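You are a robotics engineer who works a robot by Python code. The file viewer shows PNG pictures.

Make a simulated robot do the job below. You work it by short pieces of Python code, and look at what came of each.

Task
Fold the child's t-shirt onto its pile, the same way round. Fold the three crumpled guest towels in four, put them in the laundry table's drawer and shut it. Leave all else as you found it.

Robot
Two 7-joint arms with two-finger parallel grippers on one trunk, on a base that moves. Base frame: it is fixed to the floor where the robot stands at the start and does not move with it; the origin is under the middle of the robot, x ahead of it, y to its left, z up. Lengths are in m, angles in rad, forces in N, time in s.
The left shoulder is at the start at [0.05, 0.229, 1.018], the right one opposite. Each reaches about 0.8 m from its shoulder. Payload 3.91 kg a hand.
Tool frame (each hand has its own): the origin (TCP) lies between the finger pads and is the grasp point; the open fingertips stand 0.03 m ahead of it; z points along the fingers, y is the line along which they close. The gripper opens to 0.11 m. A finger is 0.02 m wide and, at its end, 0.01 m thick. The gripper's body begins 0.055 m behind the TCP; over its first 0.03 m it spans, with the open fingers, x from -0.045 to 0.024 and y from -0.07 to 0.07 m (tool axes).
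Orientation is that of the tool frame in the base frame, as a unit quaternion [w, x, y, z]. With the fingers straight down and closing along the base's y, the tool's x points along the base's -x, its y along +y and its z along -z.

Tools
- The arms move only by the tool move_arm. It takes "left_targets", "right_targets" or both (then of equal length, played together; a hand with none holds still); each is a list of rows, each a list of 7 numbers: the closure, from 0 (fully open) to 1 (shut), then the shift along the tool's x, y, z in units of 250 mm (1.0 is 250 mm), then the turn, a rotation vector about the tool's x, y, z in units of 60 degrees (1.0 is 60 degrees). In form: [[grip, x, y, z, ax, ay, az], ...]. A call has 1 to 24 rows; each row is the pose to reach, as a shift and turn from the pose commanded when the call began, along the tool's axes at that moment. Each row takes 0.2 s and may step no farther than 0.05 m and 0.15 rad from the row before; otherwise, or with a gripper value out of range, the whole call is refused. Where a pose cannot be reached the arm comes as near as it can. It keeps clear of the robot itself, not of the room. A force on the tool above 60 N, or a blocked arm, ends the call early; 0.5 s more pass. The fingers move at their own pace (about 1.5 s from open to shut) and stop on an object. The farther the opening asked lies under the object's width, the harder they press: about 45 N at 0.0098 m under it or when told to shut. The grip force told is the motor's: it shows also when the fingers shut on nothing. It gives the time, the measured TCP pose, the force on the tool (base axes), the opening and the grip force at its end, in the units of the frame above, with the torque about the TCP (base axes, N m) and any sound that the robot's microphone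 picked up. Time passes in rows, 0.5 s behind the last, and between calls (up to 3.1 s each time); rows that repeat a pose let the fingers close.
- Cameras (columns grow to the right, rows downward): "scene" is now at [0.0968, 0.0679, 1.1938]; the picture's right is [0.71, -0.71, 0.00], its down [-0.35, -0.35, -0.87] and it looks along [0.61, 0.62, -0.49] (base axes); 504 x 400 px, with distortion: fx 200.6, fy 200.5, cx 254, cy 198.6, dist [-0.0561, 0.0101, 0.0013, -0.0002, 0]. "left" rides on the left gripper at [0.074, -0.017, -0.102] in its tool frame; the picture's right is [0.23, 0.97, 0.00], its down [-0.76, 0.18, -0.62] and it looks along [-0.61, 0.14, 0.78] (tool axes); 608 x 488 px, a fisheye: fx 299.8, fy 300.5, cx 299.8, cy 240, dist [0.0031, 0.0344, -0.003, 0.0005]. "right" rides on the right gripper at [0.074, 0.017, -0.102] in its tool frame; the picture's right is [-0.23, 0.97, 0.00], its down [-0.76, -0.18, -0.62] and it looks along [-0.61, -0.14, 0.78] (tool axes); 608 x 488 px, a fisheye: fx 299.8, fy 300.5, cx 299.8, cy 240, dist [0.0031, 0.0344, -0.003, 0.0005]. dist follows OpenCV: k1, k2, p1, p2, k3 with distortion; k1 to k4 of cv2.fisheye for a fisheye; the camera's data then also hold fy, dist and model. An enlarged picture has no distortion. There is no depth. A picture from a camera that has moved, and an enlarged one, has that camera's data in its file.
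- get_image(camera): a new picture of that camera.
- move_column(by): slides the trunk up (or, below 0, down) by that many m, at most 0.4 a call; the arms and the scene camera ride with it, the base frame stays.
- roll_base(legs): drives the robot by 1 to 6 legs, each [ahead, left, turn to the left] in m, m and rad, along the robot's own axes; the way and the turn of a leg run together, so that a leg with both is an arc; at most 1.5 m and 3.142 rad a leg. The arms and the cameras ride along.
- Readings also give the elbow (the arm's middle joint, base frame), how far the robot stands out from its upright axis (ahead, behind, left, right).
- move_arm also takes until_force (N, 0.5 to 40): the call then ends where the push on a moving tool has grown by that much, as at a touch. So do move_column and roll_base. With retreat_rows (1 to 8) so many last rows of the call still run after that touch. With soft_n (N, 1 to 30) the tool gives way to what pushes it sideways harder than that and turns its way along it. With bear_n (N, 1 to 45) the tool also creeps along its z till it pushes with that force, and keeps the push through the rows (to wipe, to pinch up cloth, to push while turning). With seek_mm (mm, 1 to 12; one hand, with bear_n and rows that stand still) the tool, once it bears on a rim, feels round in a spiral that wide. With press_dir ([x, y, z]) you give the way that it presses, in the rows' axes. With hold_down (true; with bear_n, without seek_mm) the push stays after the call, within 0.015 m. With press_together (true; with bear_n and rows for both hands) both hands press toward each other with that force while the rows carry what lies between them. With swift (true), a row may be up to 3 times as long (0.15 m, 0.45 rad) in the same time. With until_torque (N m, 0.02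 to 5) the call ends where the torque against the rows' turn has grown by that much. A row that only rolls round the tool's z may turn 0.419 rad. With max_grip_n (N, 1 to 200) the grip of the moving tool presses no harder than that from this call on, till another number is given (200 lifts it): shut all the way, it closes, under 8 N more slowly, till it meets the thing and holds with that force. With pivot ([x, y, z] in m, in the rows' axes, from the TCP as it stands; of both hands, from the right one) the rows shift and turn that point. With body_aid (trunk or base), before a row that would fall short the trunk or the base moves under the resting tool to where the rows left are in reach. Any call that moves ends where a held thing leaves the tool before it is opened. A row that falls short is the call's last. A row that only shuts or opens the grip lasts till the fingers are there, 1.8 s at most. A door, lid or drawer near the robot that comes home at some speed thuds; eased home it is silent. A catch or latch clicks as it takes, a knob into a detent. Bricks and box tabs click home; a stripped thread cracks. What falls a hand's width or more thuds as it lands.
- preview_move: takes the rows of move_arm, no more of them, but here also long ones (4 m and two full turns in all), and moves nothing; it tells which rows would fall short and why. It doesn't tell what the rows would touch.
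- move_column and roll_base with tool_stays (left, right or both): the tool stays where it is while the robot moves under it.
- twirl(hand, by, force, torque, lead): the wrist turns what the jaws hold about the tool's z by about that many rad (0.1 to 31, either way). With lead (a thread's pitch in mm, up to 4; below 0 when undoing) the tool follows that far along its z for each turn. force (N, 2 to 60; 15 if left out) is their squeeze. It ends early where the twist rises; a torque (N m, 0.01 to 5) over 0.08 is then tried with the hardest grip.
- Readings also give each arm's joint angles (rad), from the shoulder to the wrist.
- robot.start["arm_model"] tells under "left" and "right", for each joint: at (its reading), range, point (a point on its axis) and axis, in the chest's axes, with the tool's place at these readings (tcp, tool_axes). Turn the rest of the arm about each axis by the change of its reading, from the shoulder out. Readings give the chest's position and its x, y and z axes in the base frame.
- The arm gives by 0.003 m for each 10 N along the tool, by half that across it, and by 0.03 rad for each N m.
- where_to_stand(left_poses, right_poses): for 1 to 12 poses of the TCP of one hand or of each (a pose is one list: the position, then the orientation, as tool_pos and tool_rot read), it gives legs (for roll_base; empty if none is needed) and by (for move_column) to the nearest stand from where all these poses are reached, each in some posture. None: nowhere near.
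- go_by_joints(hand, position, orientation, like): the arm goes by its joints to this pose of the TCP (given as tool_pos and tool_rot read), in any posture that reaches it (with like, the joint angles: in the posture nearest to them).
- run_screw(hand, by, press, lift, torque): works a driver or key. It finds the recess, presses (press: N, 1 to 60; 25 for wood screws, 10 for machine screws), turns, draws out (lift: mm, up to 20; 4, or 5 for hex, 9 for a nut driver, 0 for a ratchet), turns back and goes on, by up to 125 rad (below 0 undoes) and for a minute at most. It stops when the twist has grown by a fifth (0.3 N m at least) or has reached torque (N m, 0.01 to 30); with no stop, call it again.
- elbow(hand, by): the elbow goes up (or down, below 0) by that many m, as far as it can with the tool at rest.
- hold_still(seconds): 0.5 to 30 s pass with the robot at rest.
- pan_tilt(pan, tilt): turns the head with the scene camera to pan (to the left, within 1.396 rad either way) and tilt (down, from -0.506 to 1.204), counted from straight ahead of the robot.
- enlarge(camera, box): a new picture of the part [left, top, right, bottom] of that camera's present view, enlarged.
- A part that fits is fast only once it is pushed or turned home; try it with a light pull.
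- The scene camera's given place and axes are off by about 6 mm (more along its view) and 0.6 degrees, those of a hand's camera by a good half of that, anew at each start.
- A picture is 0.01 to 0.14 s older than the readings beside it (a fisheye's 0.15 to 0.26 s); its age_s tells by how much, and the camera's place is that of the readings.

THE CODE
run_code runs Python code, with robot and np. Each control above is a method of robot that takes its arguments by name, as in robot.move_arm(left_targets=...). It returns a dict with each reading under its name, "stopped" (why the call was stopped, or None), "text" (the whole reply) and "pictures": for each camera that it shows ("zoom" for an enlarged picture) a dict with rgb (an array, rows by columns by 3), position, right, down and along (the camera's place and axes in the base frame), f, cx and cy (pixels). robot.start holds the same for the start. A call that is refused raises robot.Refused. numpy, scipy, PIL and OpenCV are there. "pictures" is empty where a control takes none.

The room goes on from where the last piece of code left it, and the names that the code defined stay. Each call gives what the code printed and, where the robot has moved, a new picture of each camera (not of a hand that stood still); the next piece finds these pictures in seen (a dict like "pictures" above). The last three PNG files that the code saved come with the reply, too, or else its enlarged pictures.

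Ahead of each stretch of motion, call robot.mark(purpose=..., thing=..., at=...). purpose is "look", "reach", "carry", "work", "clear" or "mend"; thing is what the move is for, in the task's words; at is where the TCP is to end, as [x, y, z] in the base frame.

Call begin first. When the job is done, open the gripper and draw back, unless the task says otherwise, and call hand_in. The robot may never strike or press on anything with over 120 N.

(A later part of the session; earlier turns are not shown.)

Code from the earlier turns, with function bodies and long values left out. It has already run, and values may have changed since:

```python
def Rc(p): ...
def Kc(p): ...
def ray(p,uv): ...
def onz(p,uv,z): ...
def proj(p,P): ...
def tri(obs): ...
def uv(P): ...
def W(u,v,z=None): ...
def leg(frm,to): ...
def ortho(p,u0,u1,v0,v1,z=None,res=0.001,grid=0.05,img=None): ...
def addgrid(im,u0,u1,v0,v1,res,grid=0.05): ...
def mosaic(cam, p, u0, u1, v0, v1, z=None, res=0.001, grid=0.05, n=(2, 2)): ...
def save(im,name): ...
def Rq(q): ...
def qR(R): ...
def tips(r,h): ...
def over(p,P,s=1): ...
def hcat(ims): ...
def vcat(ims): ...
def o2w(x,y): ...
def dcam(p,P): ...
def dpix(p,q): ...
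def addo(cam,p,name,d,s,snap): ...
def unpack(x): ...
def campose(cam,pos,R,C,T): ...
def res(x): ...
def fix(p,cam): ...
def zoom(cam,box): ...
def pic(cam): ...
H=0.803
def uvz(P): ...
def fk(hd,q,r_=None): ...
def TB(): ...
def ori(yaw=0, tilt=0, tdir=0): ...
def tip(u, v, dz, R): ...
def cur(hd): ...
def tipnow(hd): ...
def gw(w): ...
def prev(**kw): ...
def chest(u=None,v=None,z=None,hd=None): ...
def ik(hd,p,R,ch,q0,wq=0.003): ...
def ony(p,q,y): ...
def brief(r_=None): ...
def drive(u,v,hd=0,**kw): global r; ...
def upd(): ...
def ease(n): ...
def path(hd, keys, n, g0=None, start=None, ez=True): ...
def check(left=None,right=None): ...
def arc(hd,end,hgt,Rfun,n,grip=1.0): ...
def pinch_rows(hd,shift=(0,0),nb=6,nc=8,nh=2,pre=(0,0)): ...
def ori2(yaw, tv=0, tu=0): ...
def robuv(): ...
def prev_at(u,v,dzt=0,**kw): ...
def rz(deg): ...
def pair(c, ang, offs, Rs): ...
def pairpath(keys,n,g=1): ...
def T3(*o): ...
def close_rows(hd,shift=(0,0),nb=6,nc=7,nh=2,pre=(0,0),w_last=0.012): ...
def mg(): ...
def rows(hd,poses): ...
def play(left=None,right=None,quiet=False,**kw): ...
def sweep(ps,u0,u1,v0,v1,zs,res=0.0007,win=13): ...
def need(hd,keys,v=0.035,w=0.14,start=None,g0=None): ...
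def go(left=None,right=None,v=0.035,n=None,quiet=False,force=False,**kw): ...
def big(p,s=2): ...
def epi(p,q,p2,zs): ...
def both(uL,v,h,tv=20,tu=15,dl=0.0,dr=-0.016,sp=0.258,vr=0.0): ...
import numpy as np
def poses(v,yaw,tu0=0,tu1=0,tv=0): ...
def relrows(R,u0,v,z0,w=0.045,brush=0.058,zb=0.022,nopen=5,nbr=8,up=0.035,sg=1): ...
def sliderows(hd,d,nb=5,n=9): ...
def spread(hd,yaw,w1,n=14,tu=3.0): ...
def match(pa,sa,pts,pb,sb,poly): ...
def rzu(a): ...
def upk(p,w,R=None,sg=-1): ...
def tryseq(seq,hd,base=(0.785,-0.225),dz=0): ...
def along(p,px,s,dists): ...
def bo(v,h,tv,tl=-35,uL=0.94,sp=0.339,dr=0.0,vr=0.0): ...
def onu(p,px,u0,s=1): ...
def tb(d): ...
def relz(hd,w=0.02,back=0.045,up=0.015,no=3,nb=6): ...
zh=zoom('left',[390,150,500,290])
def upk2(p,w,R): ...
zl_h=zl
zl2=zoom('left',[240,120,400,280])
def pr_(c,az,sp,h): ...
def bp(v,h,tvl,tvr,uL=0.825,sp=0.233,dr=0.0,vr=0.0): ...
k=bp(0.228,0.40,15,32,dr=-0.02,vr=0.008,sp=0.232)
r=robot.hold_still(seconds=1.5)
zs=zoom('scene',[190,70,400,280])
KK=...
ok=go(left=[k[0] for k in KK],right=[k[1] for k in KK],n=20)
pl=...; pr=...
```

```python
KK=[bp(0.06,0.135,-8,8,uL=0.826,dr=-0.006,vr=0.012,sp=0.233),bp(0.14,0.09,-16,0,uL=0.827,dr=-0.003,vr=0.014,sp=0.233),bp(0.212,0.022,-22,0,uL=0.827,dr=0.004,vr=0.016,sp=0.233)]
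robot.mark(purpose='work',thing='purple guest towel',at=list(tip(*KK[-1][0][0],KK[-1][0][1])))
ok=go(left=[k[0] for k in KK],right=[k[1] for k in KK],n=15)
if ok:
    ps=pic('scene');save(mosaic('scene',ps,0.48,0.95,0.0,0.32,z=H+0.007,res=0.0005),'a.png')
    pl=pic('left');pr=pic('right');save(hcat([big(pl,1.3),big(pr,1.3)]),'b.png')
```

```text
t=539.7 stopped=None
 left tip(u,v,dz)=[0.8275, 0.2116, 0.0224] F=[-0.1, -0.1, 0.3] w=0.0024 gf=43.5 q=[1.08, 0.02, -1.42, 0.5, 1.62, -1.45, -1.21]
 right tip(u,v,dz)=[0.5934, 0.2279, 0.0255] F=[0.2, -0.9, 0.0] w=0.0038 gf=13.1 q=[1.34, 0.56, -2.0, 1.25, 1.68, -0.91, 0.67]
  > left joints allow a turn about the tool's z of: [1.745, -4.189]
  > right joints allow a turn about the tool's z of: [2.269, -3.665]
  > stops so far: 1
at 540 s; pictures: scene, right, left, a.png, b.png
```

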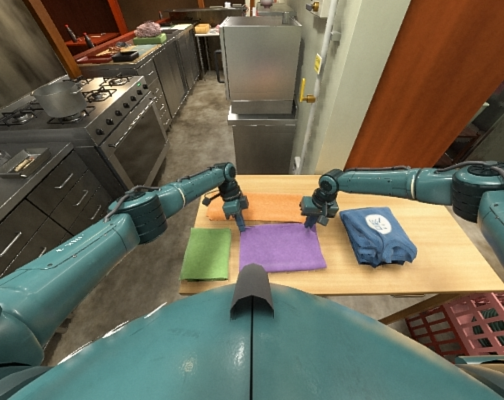

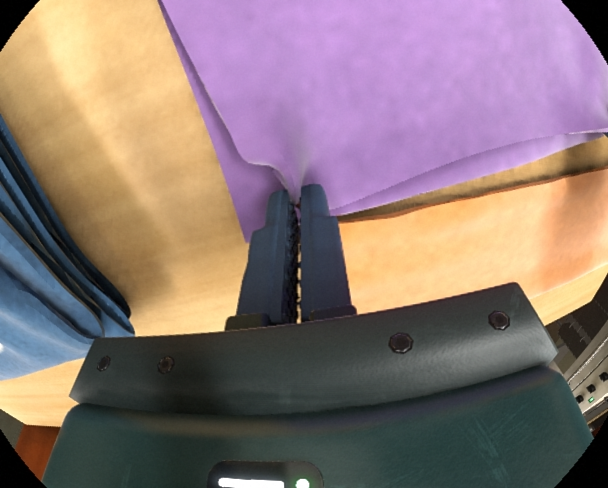

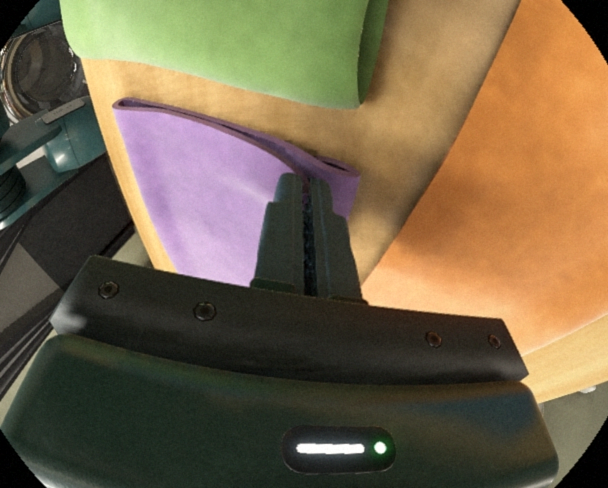

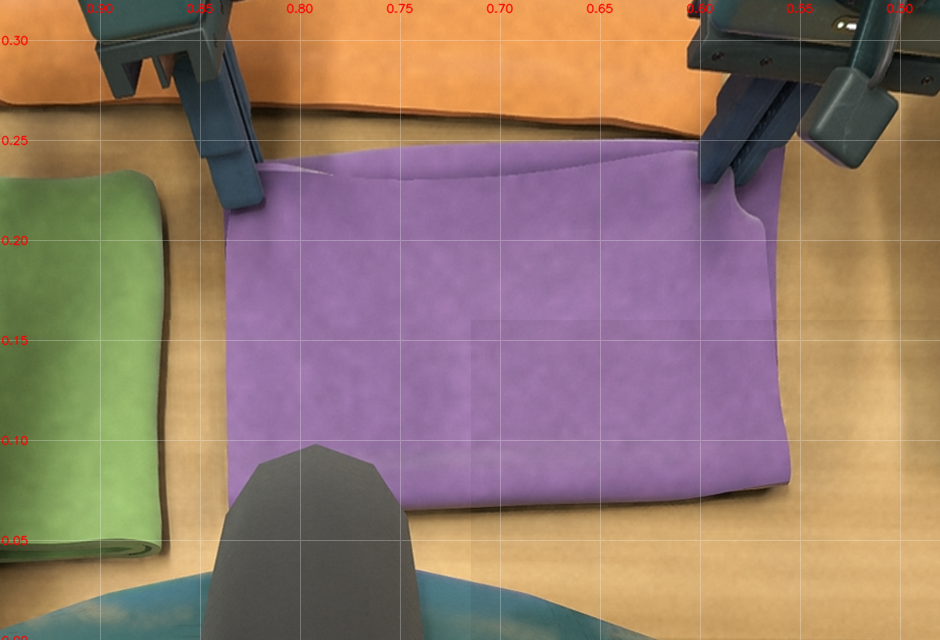

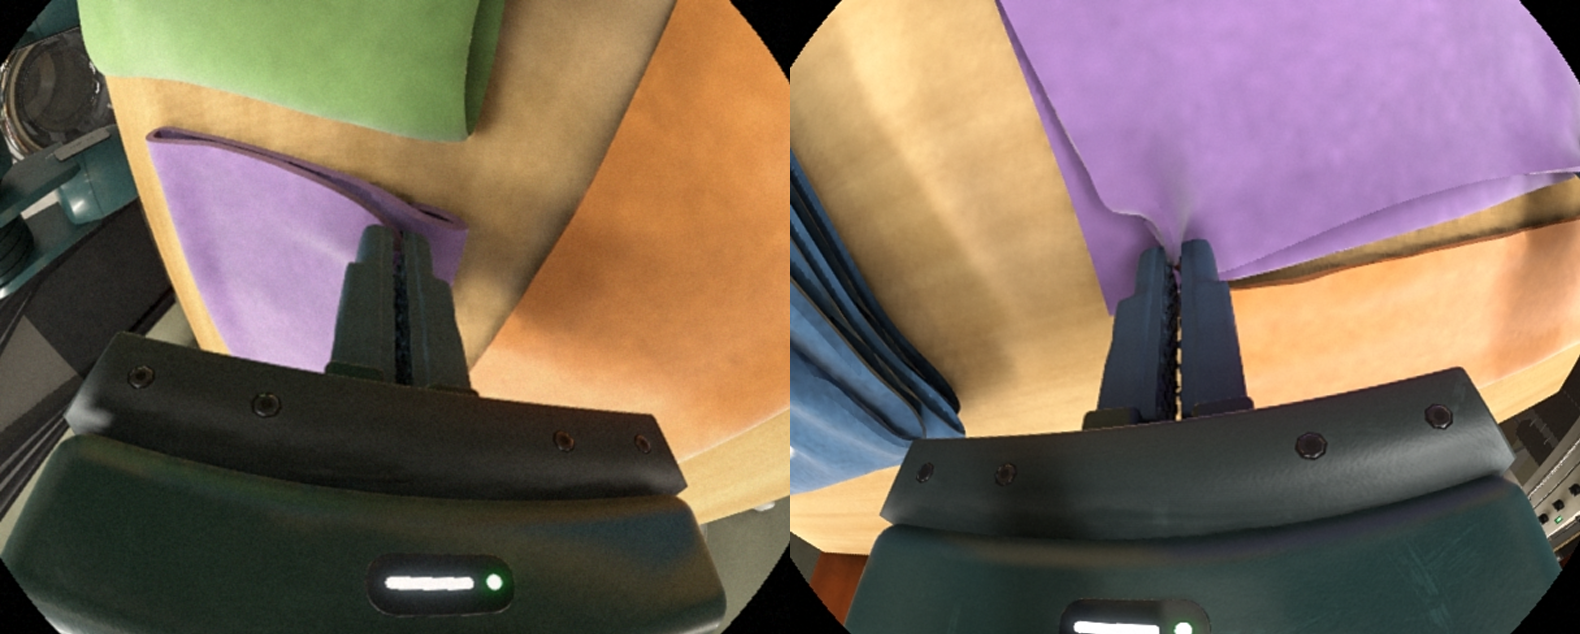

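```python
RLc=cur('left')[1];RRc=cur('right')[1]
robot.mark(purpose='clear',thing='purple guest towel',at=list(tip(0.83,0.245,0.07,RLc)))
A=[(tip(0.8275,0.215,0.022,RLc),RLc,1.0),(tip(0.8275,0.218,0.022,RLc),RLc,1.0)]
B=[(tip(0.593,0.231,0.027,RRc),RRc,1.0),(tip(0.593,0.233,0.029,RRc),RRc,1.0)]
w=0.04
for i in range(4):
    f=(i+1)/4
    A.append((tip(0.8275,0.218+0.016*f,0.022+0.007*f,RLc),RLc,1+(gw(w)-1)*f))
    B.append((tip(0.593-0.016*f,0.233,0.029+0.003*f,RRc),RRc,1+(gw(w)-1)*f))
A+=[A[-1]]*2;B+=[B[-1]]*2
for t in ease(4):
    A.append((tip(0.8275,0.234+0.008*t,0.029+0.05*t,RLc),RLc,gw(w)));B.append((tip(0.577-0.004*t,0.233,0.032+0.05*t,RRc),RRc,gw(w)))
check(A,B);play(A,B)
ps=pic('scene');save(mosaic('scene',ps,0.48,0.95,0.0,0.32,z=H+0.007,res=0.0005),'a.png')
save(hcat([zoom('left',[100,60,400,300])['rgb'],zoom('right',[160,60,460,300])['rgb']]),'b.png')
```

```text
left hand would fall short: row 5, 6, 7, 8, 9 (row 5: the arm is stretched; short by 0.005 m and 0.0 rad; another posture of the arm reaches the last pose; with body_aid the robot looks for a place from which the rows are in reach)
t=541.2 stopped=None
 left tip(u,v,dz)=[0.8281, 0.2258, 0.0262] F=[0.0, 0.1, 0.3] w=0.0304 gf=0.1 q=[1.13, -0.18, -1.42, 0.08, 1.64, -1.48, -1.42]
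 right tip(u,v,dz)=[0.5805, 0.2341, 0.0311] F=[0.1, -0.9, -0.2] w=0.0304 gf=0.1 q=[1.35, 0.58, -1.98, 1.24, 1.69, -0.92, 0.63]
  > left hand out of reach, approached as far as the arm can: row 5 (row 5: the arm is stretched; short by 0.005 m and 0.0 rad)
  > left joints allow a turn about the tool's z of: [1.571, -4.363]
  > right joints allow a turn about the tool's z of: [2.443, -3.491]
  > stops so far: 1
at 541 s; pictures: scene, right, left, a.png, b.png
```

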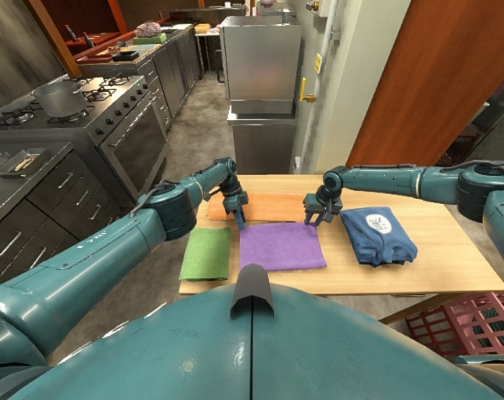

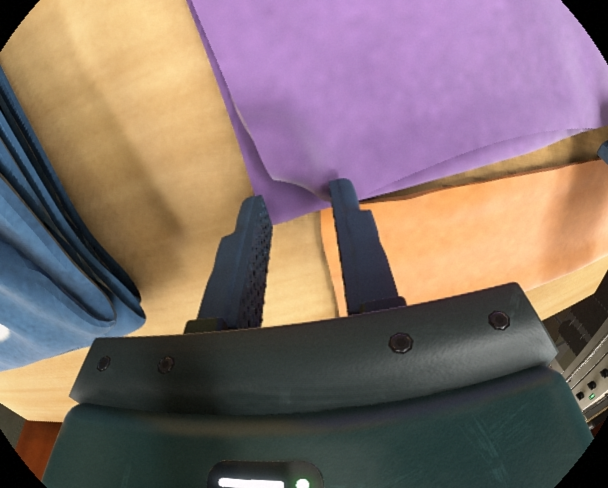

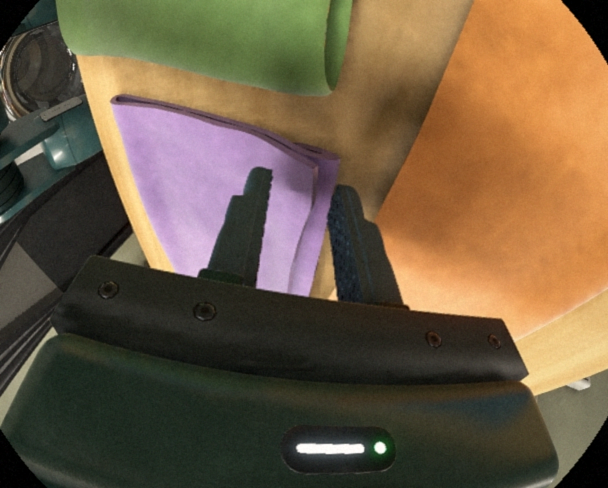

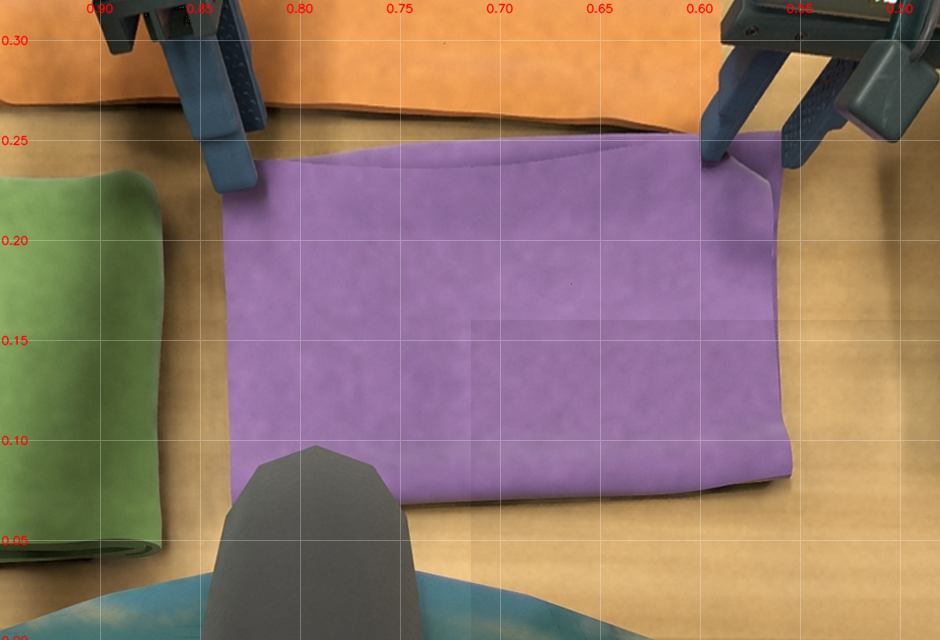

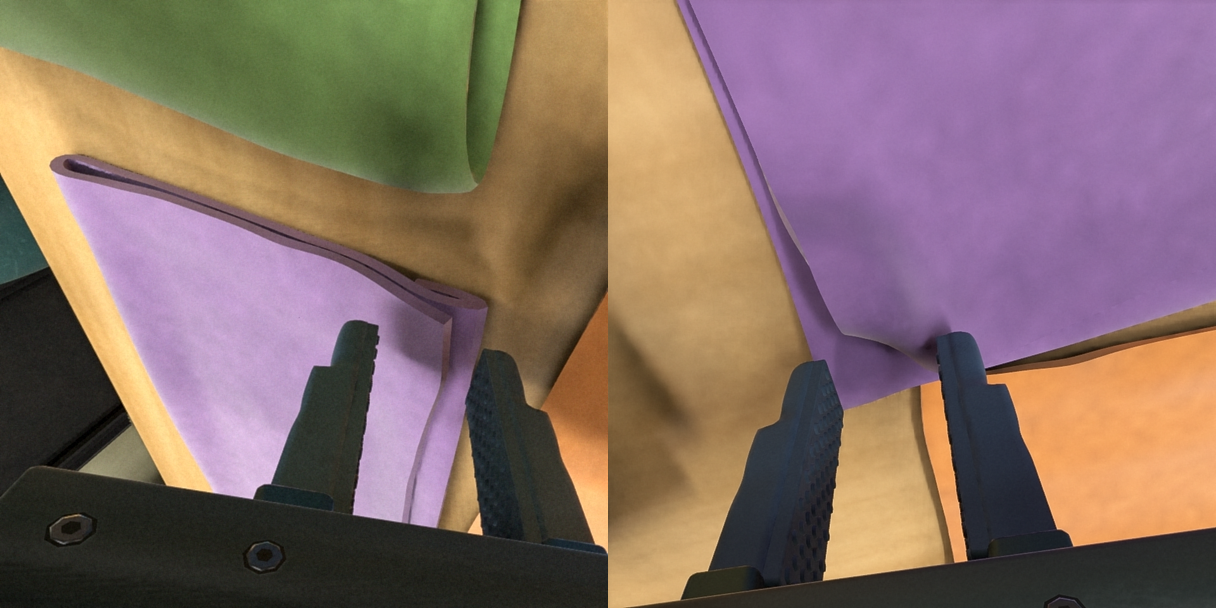

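```python
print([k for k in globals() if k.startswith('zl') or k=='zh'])
save(hcat([zh['rgb'],zl_h['rgb'],zl2['rgb']]),'a.png')
ps=pic('scene');zsd=zoom('scene',[360,270,480,330]);save(big(zsd,2),'b.png')
```

```text
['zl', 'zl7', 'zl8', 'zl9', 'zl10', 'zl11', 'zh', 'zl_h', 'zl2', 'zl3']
at 541 s; pictures: a.png, b.png
```

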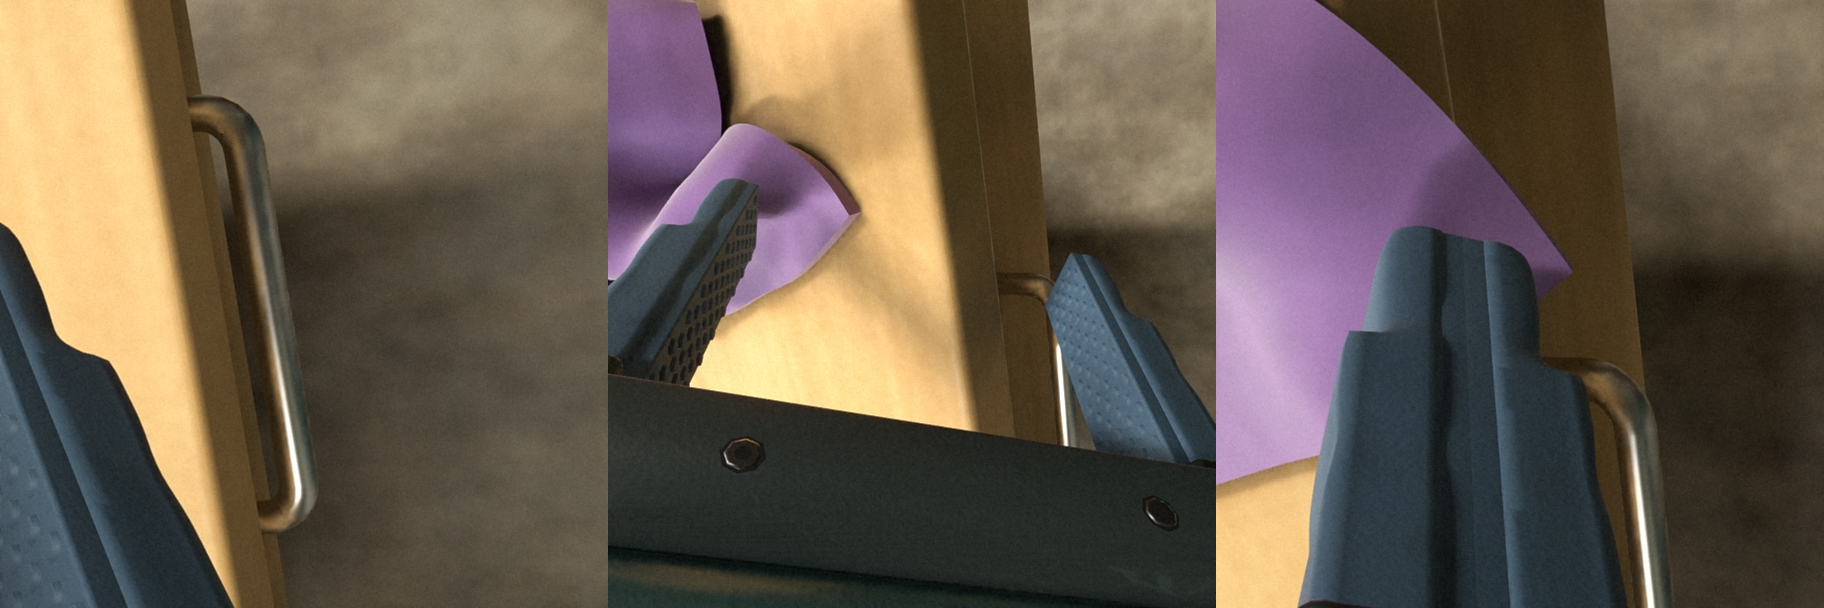

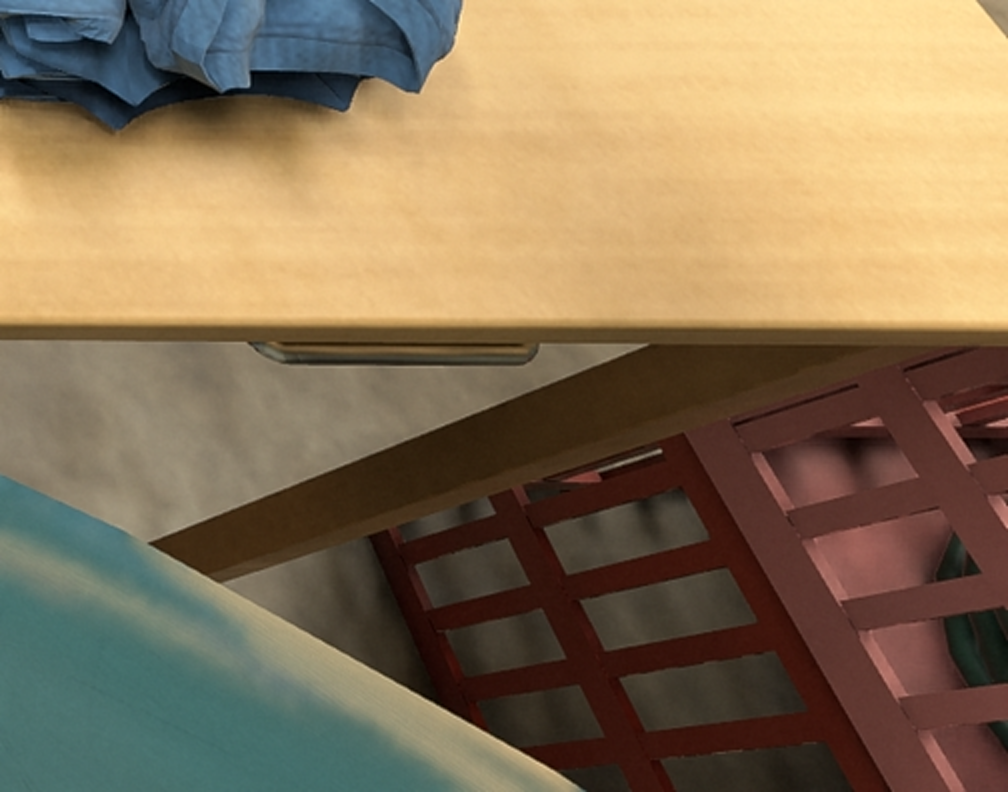

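```python
T3((zh,(232,125),1),(zl2,(1622-1216,390),1))
T3((zh,(232,125),1),(zsd,(525,350),2))
T3((zh,(292,505),1),(zsd,(278,350),2))
T3((zl2,(1622-1216,390),1),(zsd,(525,350),2))
print(r['stands out'],r['chest position'],robuv())
```

```text
[ 0.2061  0.0114 -0.1002] [0.0011 0.0011]
[ 0.2058  0.0084 -0.0888] [0.0019 0.0019]
[ 0.3145  0.009  -0.0865] [0.0016 0.0016]
[ 0.2027  0.0098 -0.0931] [0.0017 0.0017]
[0.64, 0.3, 0.3, 0.46] [0.1147, 0.9839, 1.2771] [ 0.7863 -0.2789]
at 541 s; pictures: none, as the robot has not moved
```

```python
for az in (-15,0):
  RHd=rzu(az)@ori2(90,70,0)
  for base,dzt in [((0.775,-0.33),-0.10),((0.775,-0.33),-0.15)]:
    seq=[((0.5,0.05,0.15),ori2(45,30,0)),((0.3,-0.08,0.0),RHd),((0.26,0.025,-0.097),RHd),((0.26,-0.08,-0.097),RHd),((0.26,-0.18,-0.097),RHd),((0.26,-0.29,-0.097),RHd),((0.26,-0.33,-0.08),RHd)]
    print(az,dzt,tryseq(seq,'right',base,dzt))
print(r['trunk travel left (down, up)'])
```

```text
-15 -0.1 right hand would fall short: row 2, 3 (row 2: joint 4 at its end (1 is at the shoulder); short by 0.281 m and 0.925 rad; another posture of the arm reaches the last pose; with body_aid the robot looks for a place from which the rows are in reach)
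-15 -0.15 right hand would fall short: row 2, 3, 4, 5, 6, 7 (row 2: joint 4 at its end (1 is at the shoulder); short by 0.286 m and 0.942 rad; another posture of the arm reaches the last pose; with body_aid the robot looks for a place from which the rows are in reach)
0 -0.1 right hand would fall short: row 2, 3 (row 2: joint 4 at its end (1 is at the shoulder); short by 0.286 m and 0.995 rad; another posture of the arm reaches the last pose; with body_aid the robot looks for a place from which the rows are in reach)
0 -0.15 right hand would fall short: row 2, 3, 4, 5, 6, 7 (row 2: joint 4 at its end (1 is at the shoulder); short by 0.292 m and 1.03 rad; another posture of the arm reaches the last pose; with body_aid the robot looks for a place from which the rows are in reach)
[-0.498, 0.005]
at 541 s; pictures: scene
```

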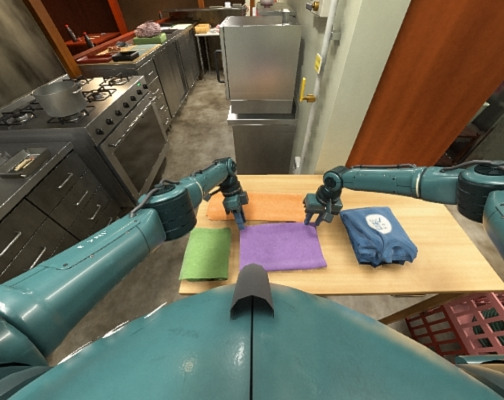

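```python
for az in (-20,0):
  RHd=rzu(az)@ori2(90,70,0)
  for base,dzt in [((0.775,-0.33),-0.06),((0.775,-0.33),-0.10),((0.775,-0.33),-0.15)]:
    seq=[((0.52,0.17,0.15),ori2(25,10,0)),((0.40,0.08,0.17),ori2(50,25,0)),((0.30,-0.02,0.08),rzu(az)@ori2(85,45,0)),((0.27,-0.06,-0.06),RHd),((0.26,0.025,-0.097),RHd),((0.26,-0.08,-0.097),RHd),((0.26,-0.18,-0.097),RHd),((0.26,-0.29,-0.097),RHd),((0.26,-0.33,-0.08),RHd)]
    print(az,dzt,tryseq(seq,'right',base,dzt))
```

```text
-20 -0.06 every row is in reach
-20 -0.1 every row is in reach
-20 -0.15 every row is in reach
0 -0.06 every row is in reach
0 -0.1 right hand would fall short: row 4, 5, 6, 7, 8, 9 (row 4: joint 2, 3 at its end (1 is at the shoulder); short by 0.066 m and 0.192 rad; another posture of the arm reaches the last pose; with body_aid the robot looks for a place from which the rows are in reach)
0 -0.15 every row is in reach
at 541 s; pictures: scene
```

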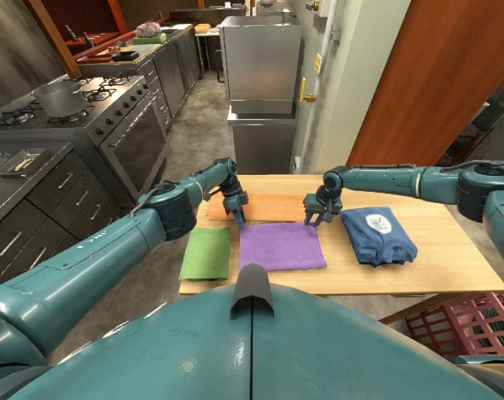

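```python
robot.mark(purpose='clear',thing='purple guest towel',at=list(tip(0.53,0.22,0.23,ori2(25,10,0))))
g=gw(0.04)
ok=go(left=[((0.828,0.228,0.08),ori2(-90,-15,-15),g),((1.0,0.15,0.27),ori2(-90,15,-10),g)],right=[((0.578,0.233,0.09),RRc,g),((0.53,0.22,0.24),ori2(25,10,0),g)],v=0.04,quiet=True)
ps=pic('scene');save(mosaic('scene',ps,0.5,1.05,0.0,0.45,z=H+0.007,res=0.0006),'a.png')
RHd=rzu(-18)@ori2(90,70,0)
robot.mark(purpose='reach',thing='drawer handle',at=list(tip(0.26,0.025,-0.097,RHd)))
drive(0.775,-0.33)
r=robot.move_column(by=-0.08)
ok=go(right=[((0.40,0.08,0.17),ori2(50,25,0),g),((0.30,-0.025,0.08),rzu(-18)@ori2(85,45,0),g),((0.28,-0.055,-0.02),rzu(-18)@ori2(90,65,0),g),((0.277,-0.045,-0.072),RHd,g)],v=0.04)
pr=pic('right');zh2=zoom('right',[130,20,450,340]);save(big(zh2,1.5),'b.png')
```

```text
robot [[ 0.7744 -0.3332]] 0.002633916184610452 None
t=551.3 stopped=None
 left tip(u,v,dz)=[0.9914, 0.0983, 0.1891] F=[0.0, -0.3, 0.4] w=0.0403 gf=0.1 q=[1.33, 1.11, -1.28, 2.14, 1.39, -1.4, -0.52]
 right tip(u,v,dz)=[0.2767, -0.0445, -0.0725] F=[-1.7, -0.6, -0.9] w=0.0406 gf=0.1 q=[0.7, 1.2, -2.34, 1.65, -0.94, -1.44, 1.29]
  > right joints allow a turn about the tool's z of: [1.745, -4.363]
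  > stops so far: 1
at 551 s; pictures: scene, right, left, a.png, b.png
```

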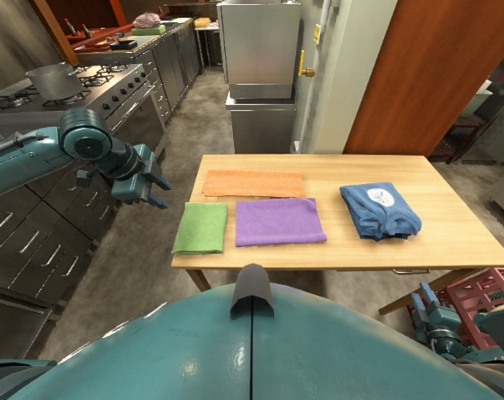

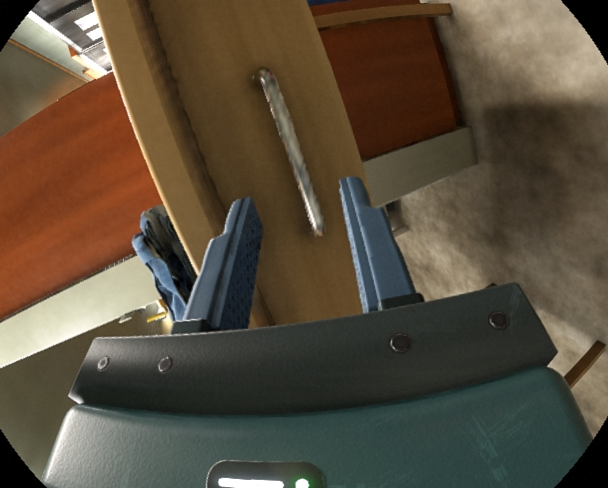

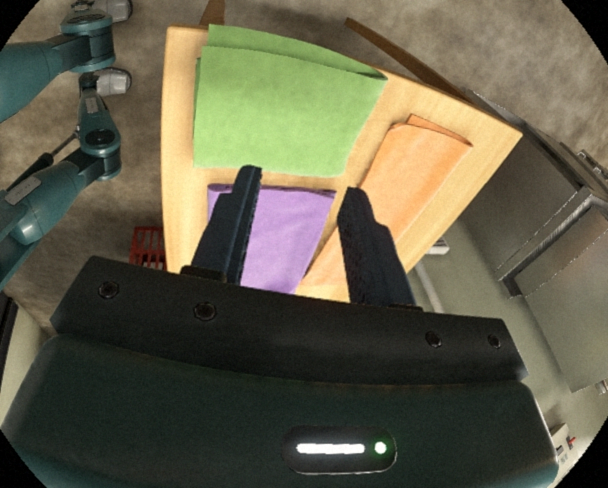

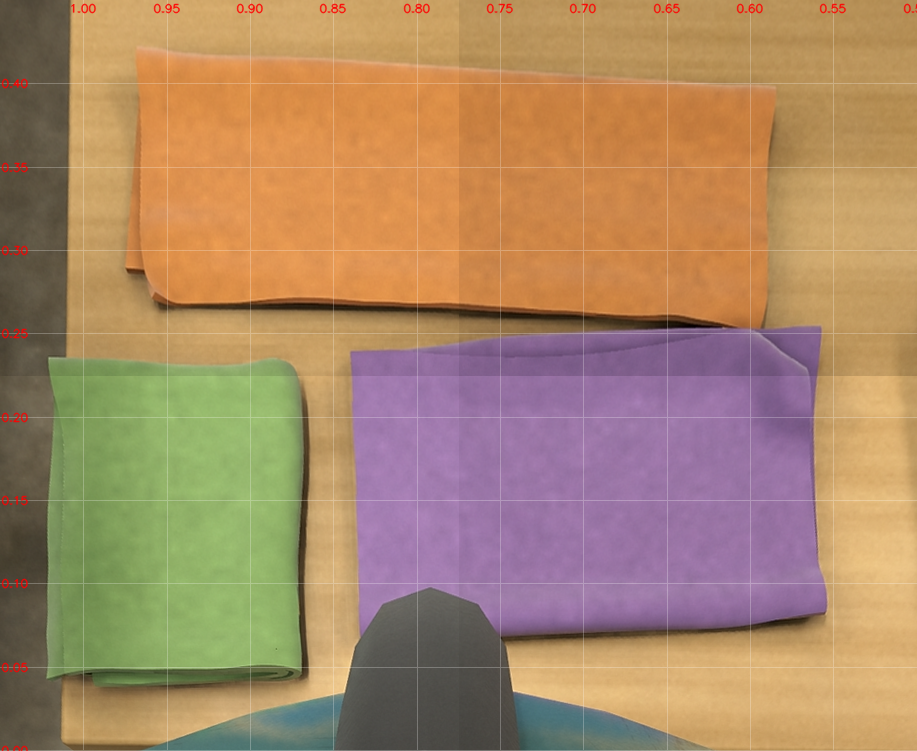

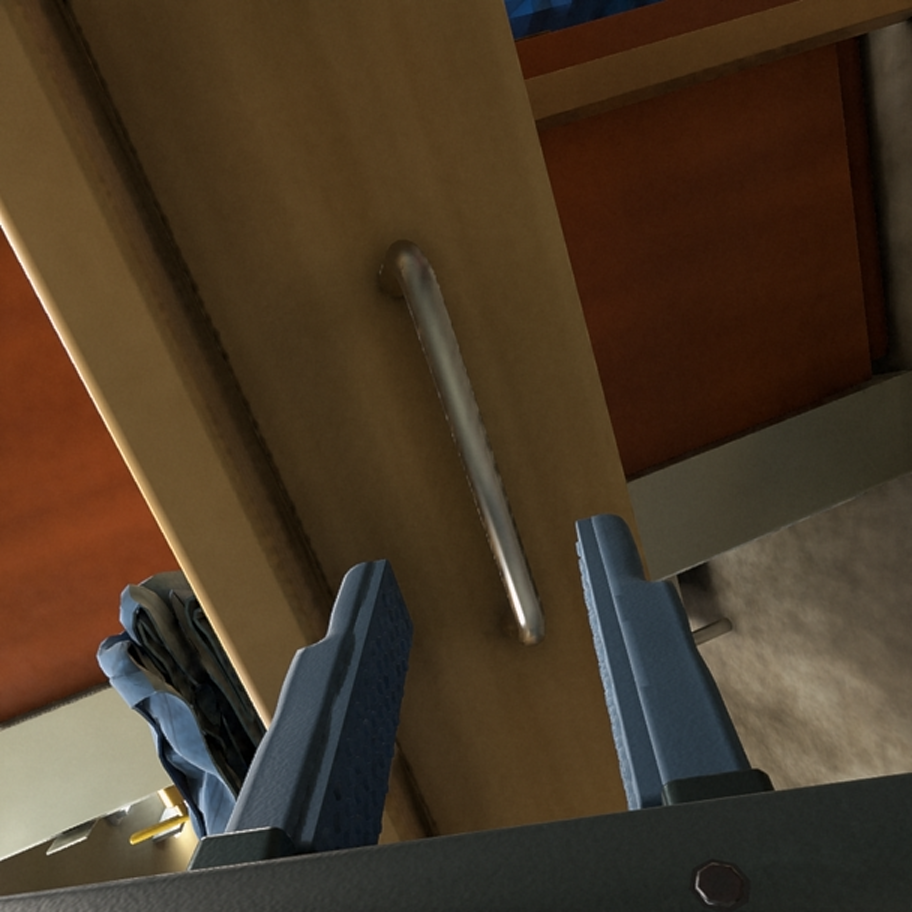

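```python
ps=pic('scene');zsd=zoom('scene',[380,255,450,290]);save(big(zsd,2),'a.png')
for x in along(zh2,(410,265),1.5,np.arange(0.17,0.22,0.008)): print(np.round(x,4),np.round(proj(zsd,[W(x[0],x[1],H+x[2])])[0]*2))
for x in along(zh2,(530,628),1.5,np.arange(0.19,0.25,0.008)): print(np.round(x,4),np.round(proj(zsd,[W(x[0],x[1],H+x[2])])[0]*2))
print(np.round(uvz(onz(zsd,np.array([(100,330),(900,320)])/2,H))[:,:2],4))
```

```text
[ 0.2066 -0.0205 -0.0832] [779. 514.]
[ 0.2049 -0.0128 -0.0849] [761. 483.]
[ 0.2032 -0.0052 -0.0865] [743. 453.]
[ 0.2015  0.0024 -0.0882] [726. 423.]
[ 0.1998  0.0101 -0.0899] [709. 394.]
[ 0.198   0.0177 -0.0915] [692. 365.]
[ 0.1963  0.0254 -0.0932] [676. 337.]
[ 0.3034 -0.0069 -0.0864] [326. 462.]
[ 0.306   0.0005 -0.088 ] [296. 433.]
[ 0.3086  0.0079 -0.0896] [266. 405.]
[ 0.3111  0.0153 -0.0912] [237. 377.]
[ 0.3137  0.0227 -0.0929] [209. 350.]
[ 0.3162  0.0302 -0.0945] [181. 323.]
[ 0.3188  0.0376 -0.0961] [153. 297.]
[ 0.3213  0.045  -0.0977] [126. 271.]
[[ 0.4012 -0.0086]
 [ 0.2305 -0.0075]]
at 551 s; pictures: a.png
```

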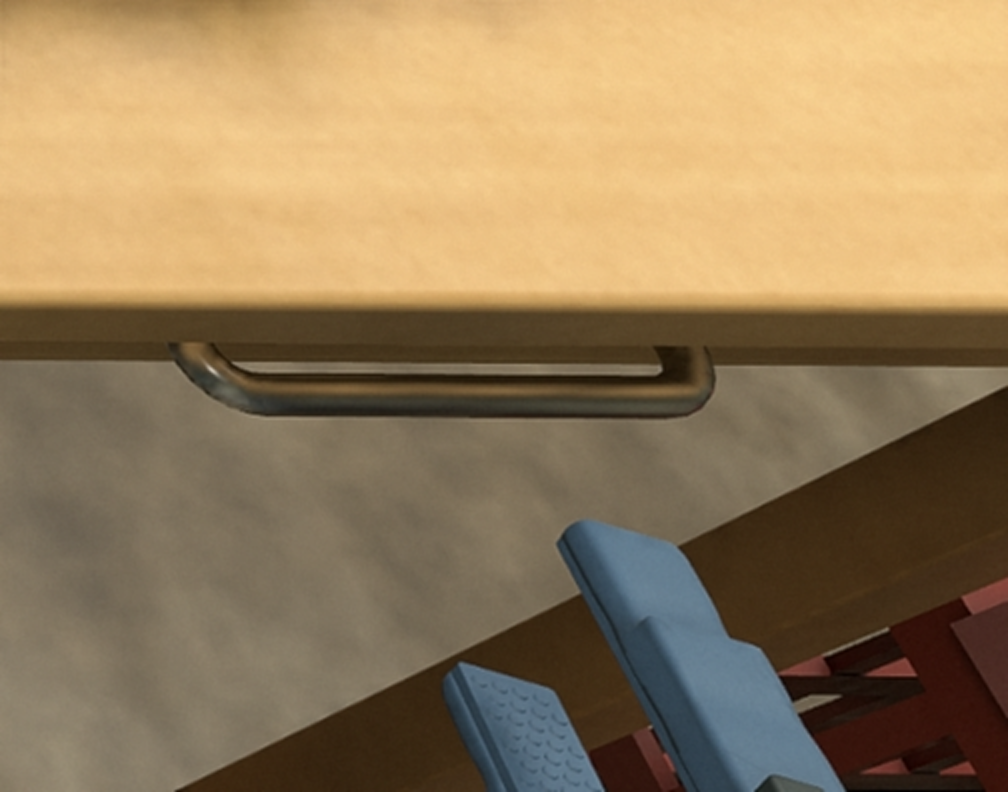

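```python
zt=tb(RHd[:,2]);bar=np.array([0.256,0.010,-0.090]);g=gw(0.032)
robot.mark(purpose='reach',thing='drawer handle',at=list(tip(*(bar+0.015*zt),RHd)))
go(right=[(bar-0.012*zt,RHd,g)],n=4,quiet=True)
play(None,path('right',[(bar+0.016*zt,RHd,g)],4),until_force=6)
p,R=cur('right');play(None,[(p,R,1.0)]*3,max_grip_n=200)
zh3=zoom('right',[170,60,430,320]);save(big(zh3,1.3),'a.png')
```

```text
t=554.2 stopped=None
 left tip(u,v,dz)=[0.9913, 0.0983, 0.1889] F=[-0.1, -0.1, 0.4] w=0.0403 gf=0.1 q=[1.32, 1.11, -1.28, 2.14, 1.38, -1.4, -0.52]
 right tip(u,v,dz)=[0.2518, 0.0246, -0.0957] F=[-1.9, -0.2, -0.5] w=0.0318 gf=0.1 q=[0.63, 1.15, -2.08, 1.43, -0.94, -1.2, 1.31]
  > right joints allow a turn about the tool's z of: [1.745, -4.363]
  > stops so far: 1
t=555.5 stopped=None
 left tip(u,v,dz)=[0.9915, 0.0983, 0.1888] F=[0.0, -0.2, 0.5] w=0.0403 gf=0.1 q=[1.32, 1.11, -1.28, 2.14, 1.38, -1.4, -0.52]
 right tip(u,v,dz)=[0.2514, 0.0248, -0.0949] F=[-0.4, -0.3, 1.4] w=0.0112 gf=45.0 q=[0.62, 1.15, -2.08, 1.42, -0.94, -1.21, 1.29]
  > right joints allow a turn about the tool's z of: [1.745, -4.363]
  > stops so far: 1
at 555 s; pictures: scene, right, a.png
```

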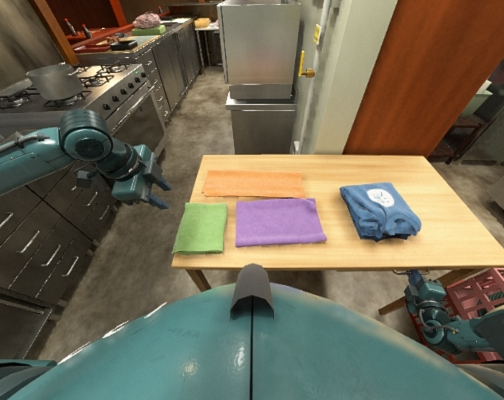

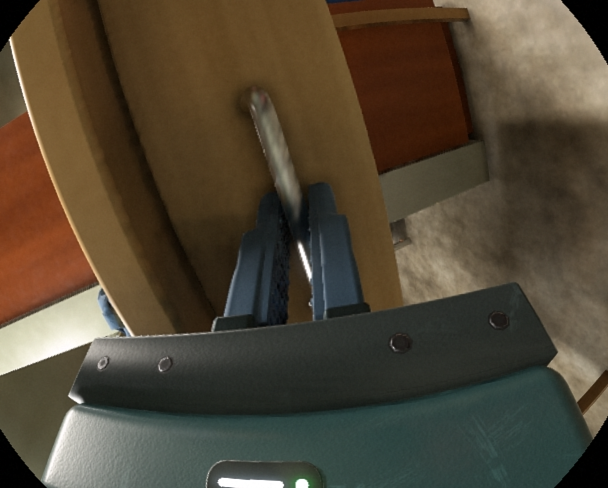

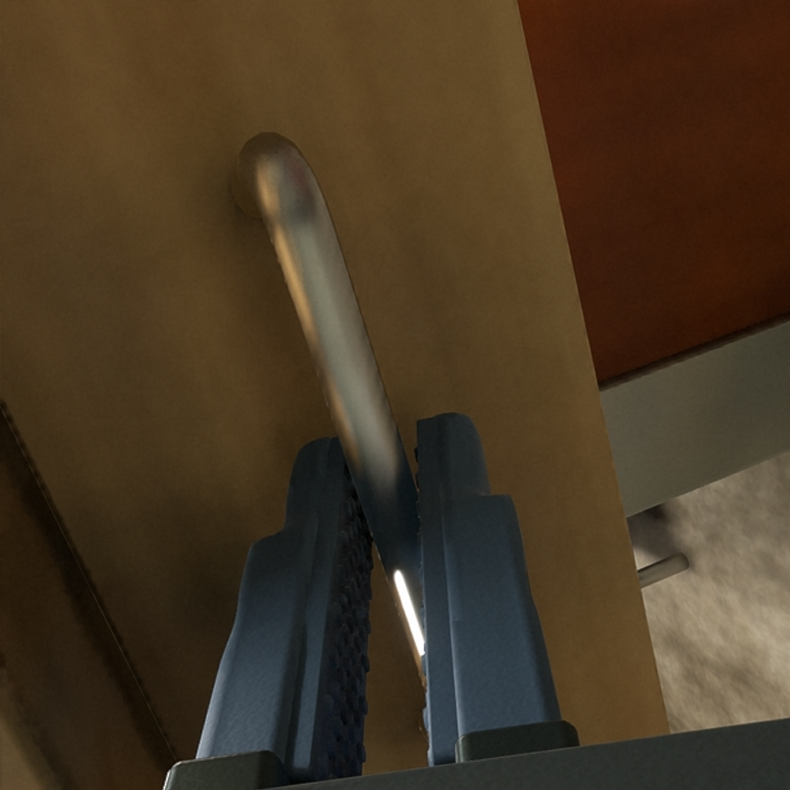

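```python
t0=tipnow('right');R=cur('right')[1]
robot.mark(purpose='work',thing='drawer',at=list(tip(t0[0],t0[1]-0.3,t0[2],R)))
B=path('right',[((t0[0],t0[1]-0.20,t0[2]),R,1.0)],14)
check(None,B);play(None,B,soft_n=6)
ps=pic('scene');zs=zoom('scene',[330,250,503,399]);save(big(zs,2),'a.png')
```

```text
every row is in reach
t=558.6 stopped=None
 left tip(u,v,dz)=[0.9911, 0.099, 0.1885] F=[0.1, -0.2, 0.2] w=0.0403 gf=0.1 q=[1.32, 1.11, -1.28, 2.14, 1.38, -1.4, -0.52]
 right tip(u,v,dz)=[0.2541, -0.1687, -0.0962] F=[9.5, 5.2, -2.1] w=0.0112 gf=45.3 q=[0.21, 1.15, -2.13, 1.45, -1.06, -1.65, 1.44]
  > right joints allow a turn about the tool's z of: [1.571, -4.538]
  > stops so far: 1
at 559 s; pictures: scene, right, a.png
```

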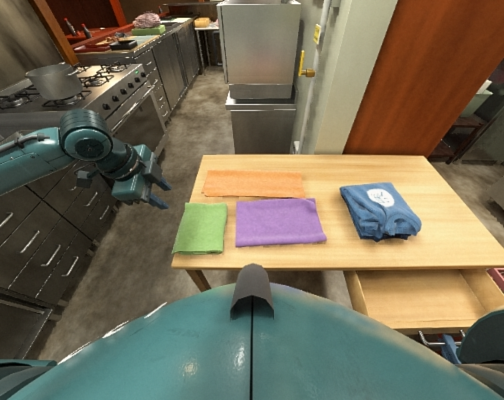

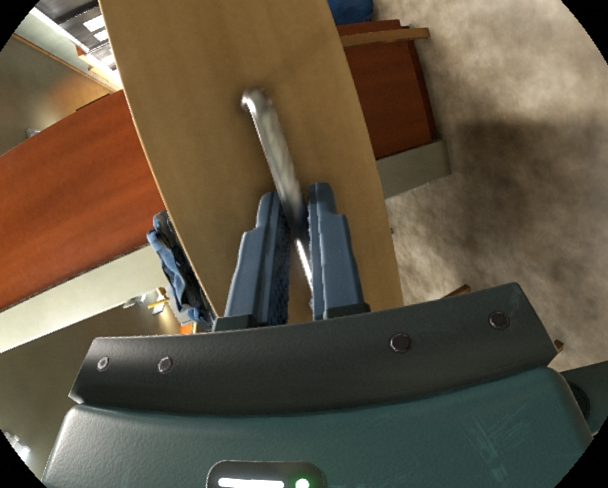

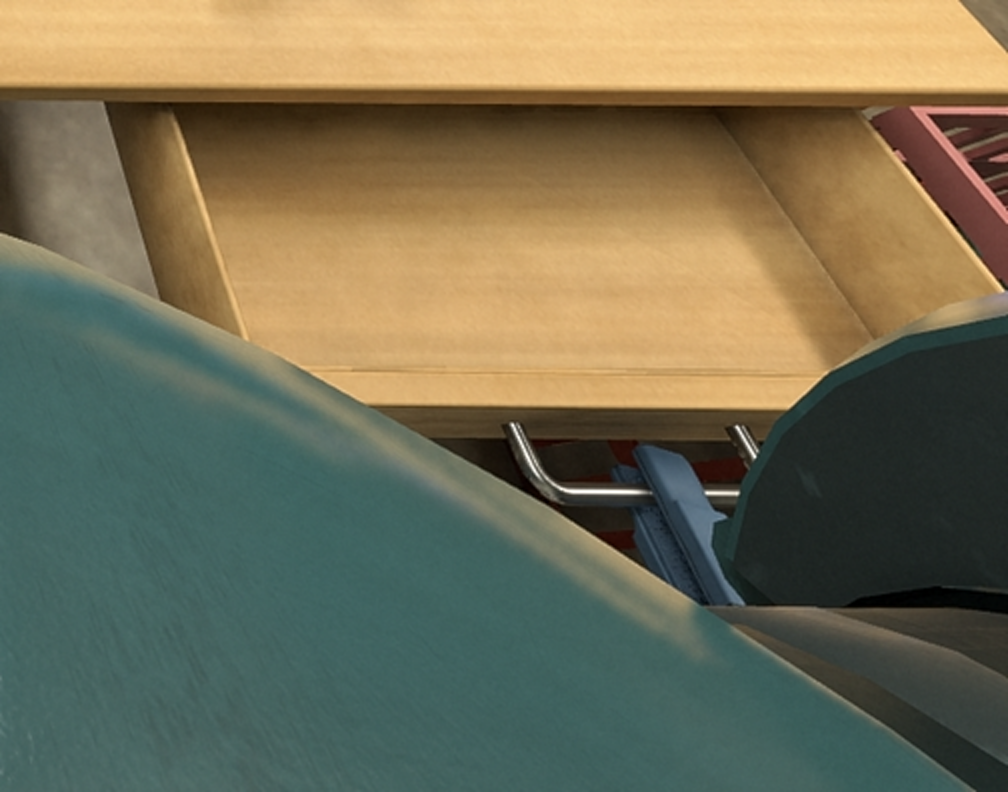

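```python
t0=tipnow('right');R=cur('right')[1]
B=path('right',[((t0[0]+0.001,t0[1]-0.125,t0[2]),R,1.0)],10,ez=False)
check(None,B);play(None,B,soft_n=6,until_force=10)
ps=pic('scene');zs=zoom('scene',[330,250,503,399]);save(big(zs,2),'a.png')
```

```text
every row is in reach
t=562.5 stopped=stopped in row 7 (right hand): the force on the tool changed by as much as was asked; the commanded pose now lies on the row's line, as far along as the tool got
 left tip(u,v,dz)=[0.9908, 0.0987, 0.1884] F=[0.4, -0.1, -0.1] w=0.0403 gf=0.1 q=[1.32, 1.11, -1.28, 2.14, 1.38, -1.4, -0.52]
 right tip(u,v,dz)=[0.2549, -0.2406, -0.0961] F=[1.0, 1.4, 0.4] w=0.0095 gf=45.3 q=[0.01, 1.06, -2.13, 1.32, -1.05, -1.83, 1.44]
  > right joints allow a turn about the tool's z of: [1.571, -4.538]
  > stops so far: 1
  > stopped in row 7 (right hand): the force on the tool changed by as much as was asked; the commanded pose now lies on the row's line, as far along as the tool got
at 562 s; pictures: scene, right, a.png
```

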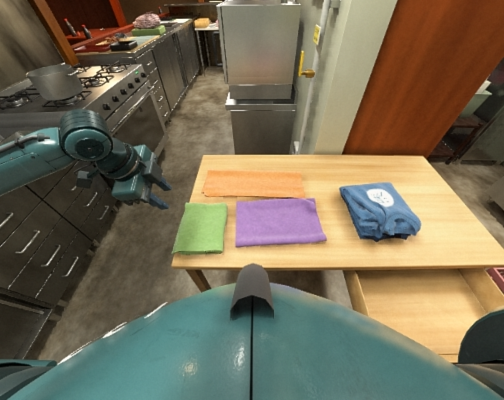

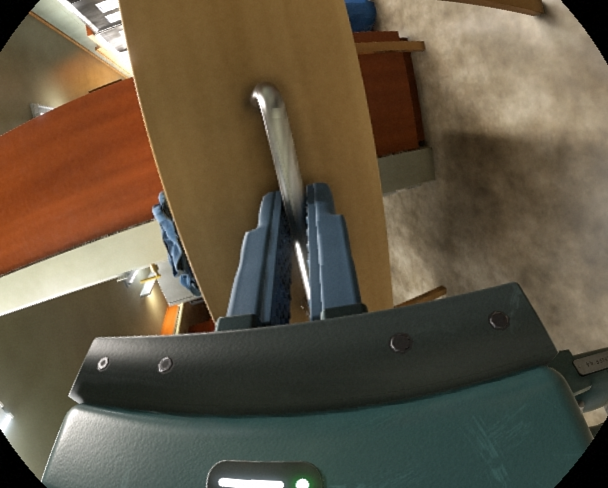

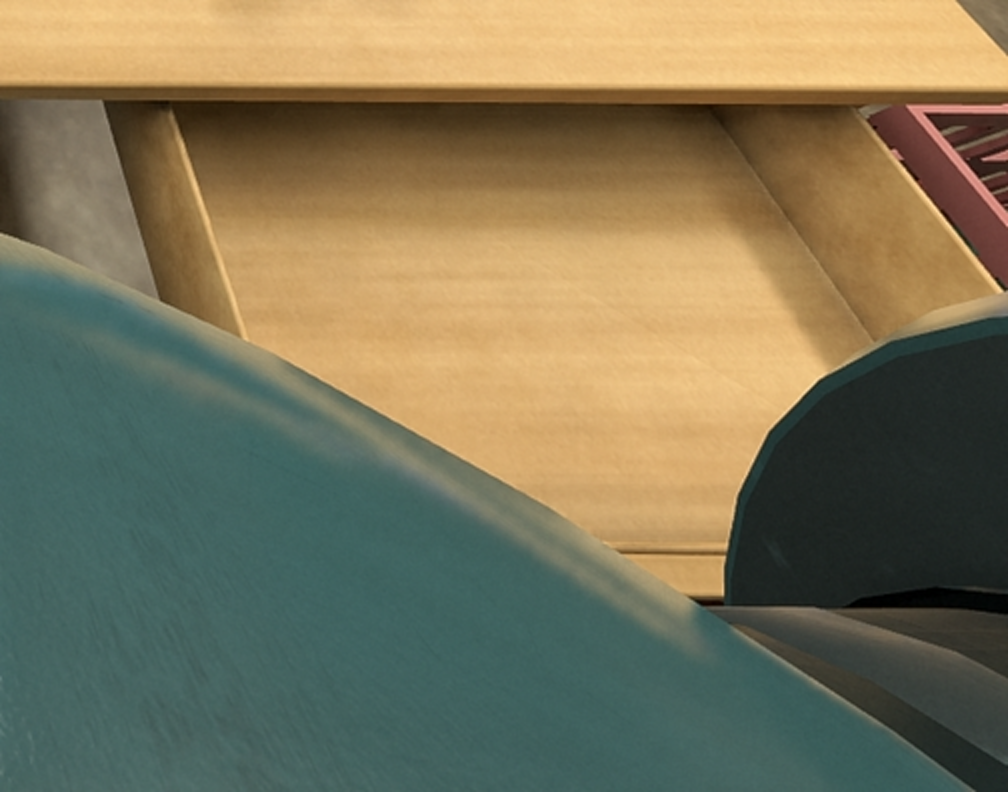

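```python
for z in (-0.035,-0.045,-0.055):
    print('rim',z,np.round(uvz(onz(zs,np.array([(174,108),(246,335),(862,110),(1003,290),(680,549),(680,553),(705,597)])/2,H+z))[:,:2],3).tolist())
for z in (-0.125,-0.135,-0.145):
    print('floor',z,np.round(uvz(onz(zs,np.array([(712,107),(873,343)])/2,H+z))[:,:2],3).tolist())
print('outer bottom',[np.round(uvz(onz(zs,np.array([(105,102),(160,298)])/2,H+z))[:,:2],3).tolist() for z in(-0.135,-0.145,-0.155)])
```

```text
rim -0.035 [[0.473, -0.001], [0.477, -0.12], [0.063, -0.005], [0.067, -0.101], [0.311, -0.207], [0.312, -0.209], [0.311, -0.224]]
rim -0.045 [[0.468, 0.003], [0.472, -0.118], [0.051, -0.001], [0.055, -0.099], [0.303, -0.207], [0.304, -0.208], [0.303, -0.224]]
rim -0.055 [[0.463, 0.007], [0.467, -0.117], [0.039, 0.002], [0.042, -0.097], [0.295, -0.207], [0.296, -0.208], [0.296, -0.224]]
floor -0.125 [[0.055, 0.031], [0.06, -0.11]]
floor -0.135 [[0.044, 0.035], [0.05, -0.109]]
floor -0.145 [[0.034, 0.039], [0.039, -0.107]]
outer bottom [[[0.469, 0.042], [0.472, -0.082]], [[0.464, 0.046], [0.467, -0.08]], [[0.46, 0.05], [0.463, -0.078]]]
at 562 s; pictures: none, as the robot has not moved
```

```python
t0=tipnow('right');R=cur('right')[1];zt=tb(R[:,2]);g=gw(0.034);g5=gw(0.05)
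Rk=[(t0-0.04*zt,R,g),((0.25,-0.275,0.0),rzu(-18)@ori2(90,58,0),g),((0.24,-0.15,0.10),rzu(-10)@ori2(80,35,0),g5),((0.36,0.04,0.17),ori2(50,15,0),g5),((0.58,0.14,0.15),ori2(15,5,0),g5),((0.6985,0.158,0.05),ori2(0,0,0),g5)]
print(need('right',Rk,0.042))
print(robot.preview_move(right_targets=rows('right',path('right',Rk,24)))['text'])
```

```text
32
right hand would fall short: row 16, 17, 18, 19, 20, 21, 22, 23, 24 (row 16: joint 2, 7 at its end (1 is at the shoulder); short by 0.044 m and 0.105 rad; another posture of the arm reaches the last pose; with body_aid the robot looks for a place from which the rows are in reach)
at 562 s; pictures: scene
```

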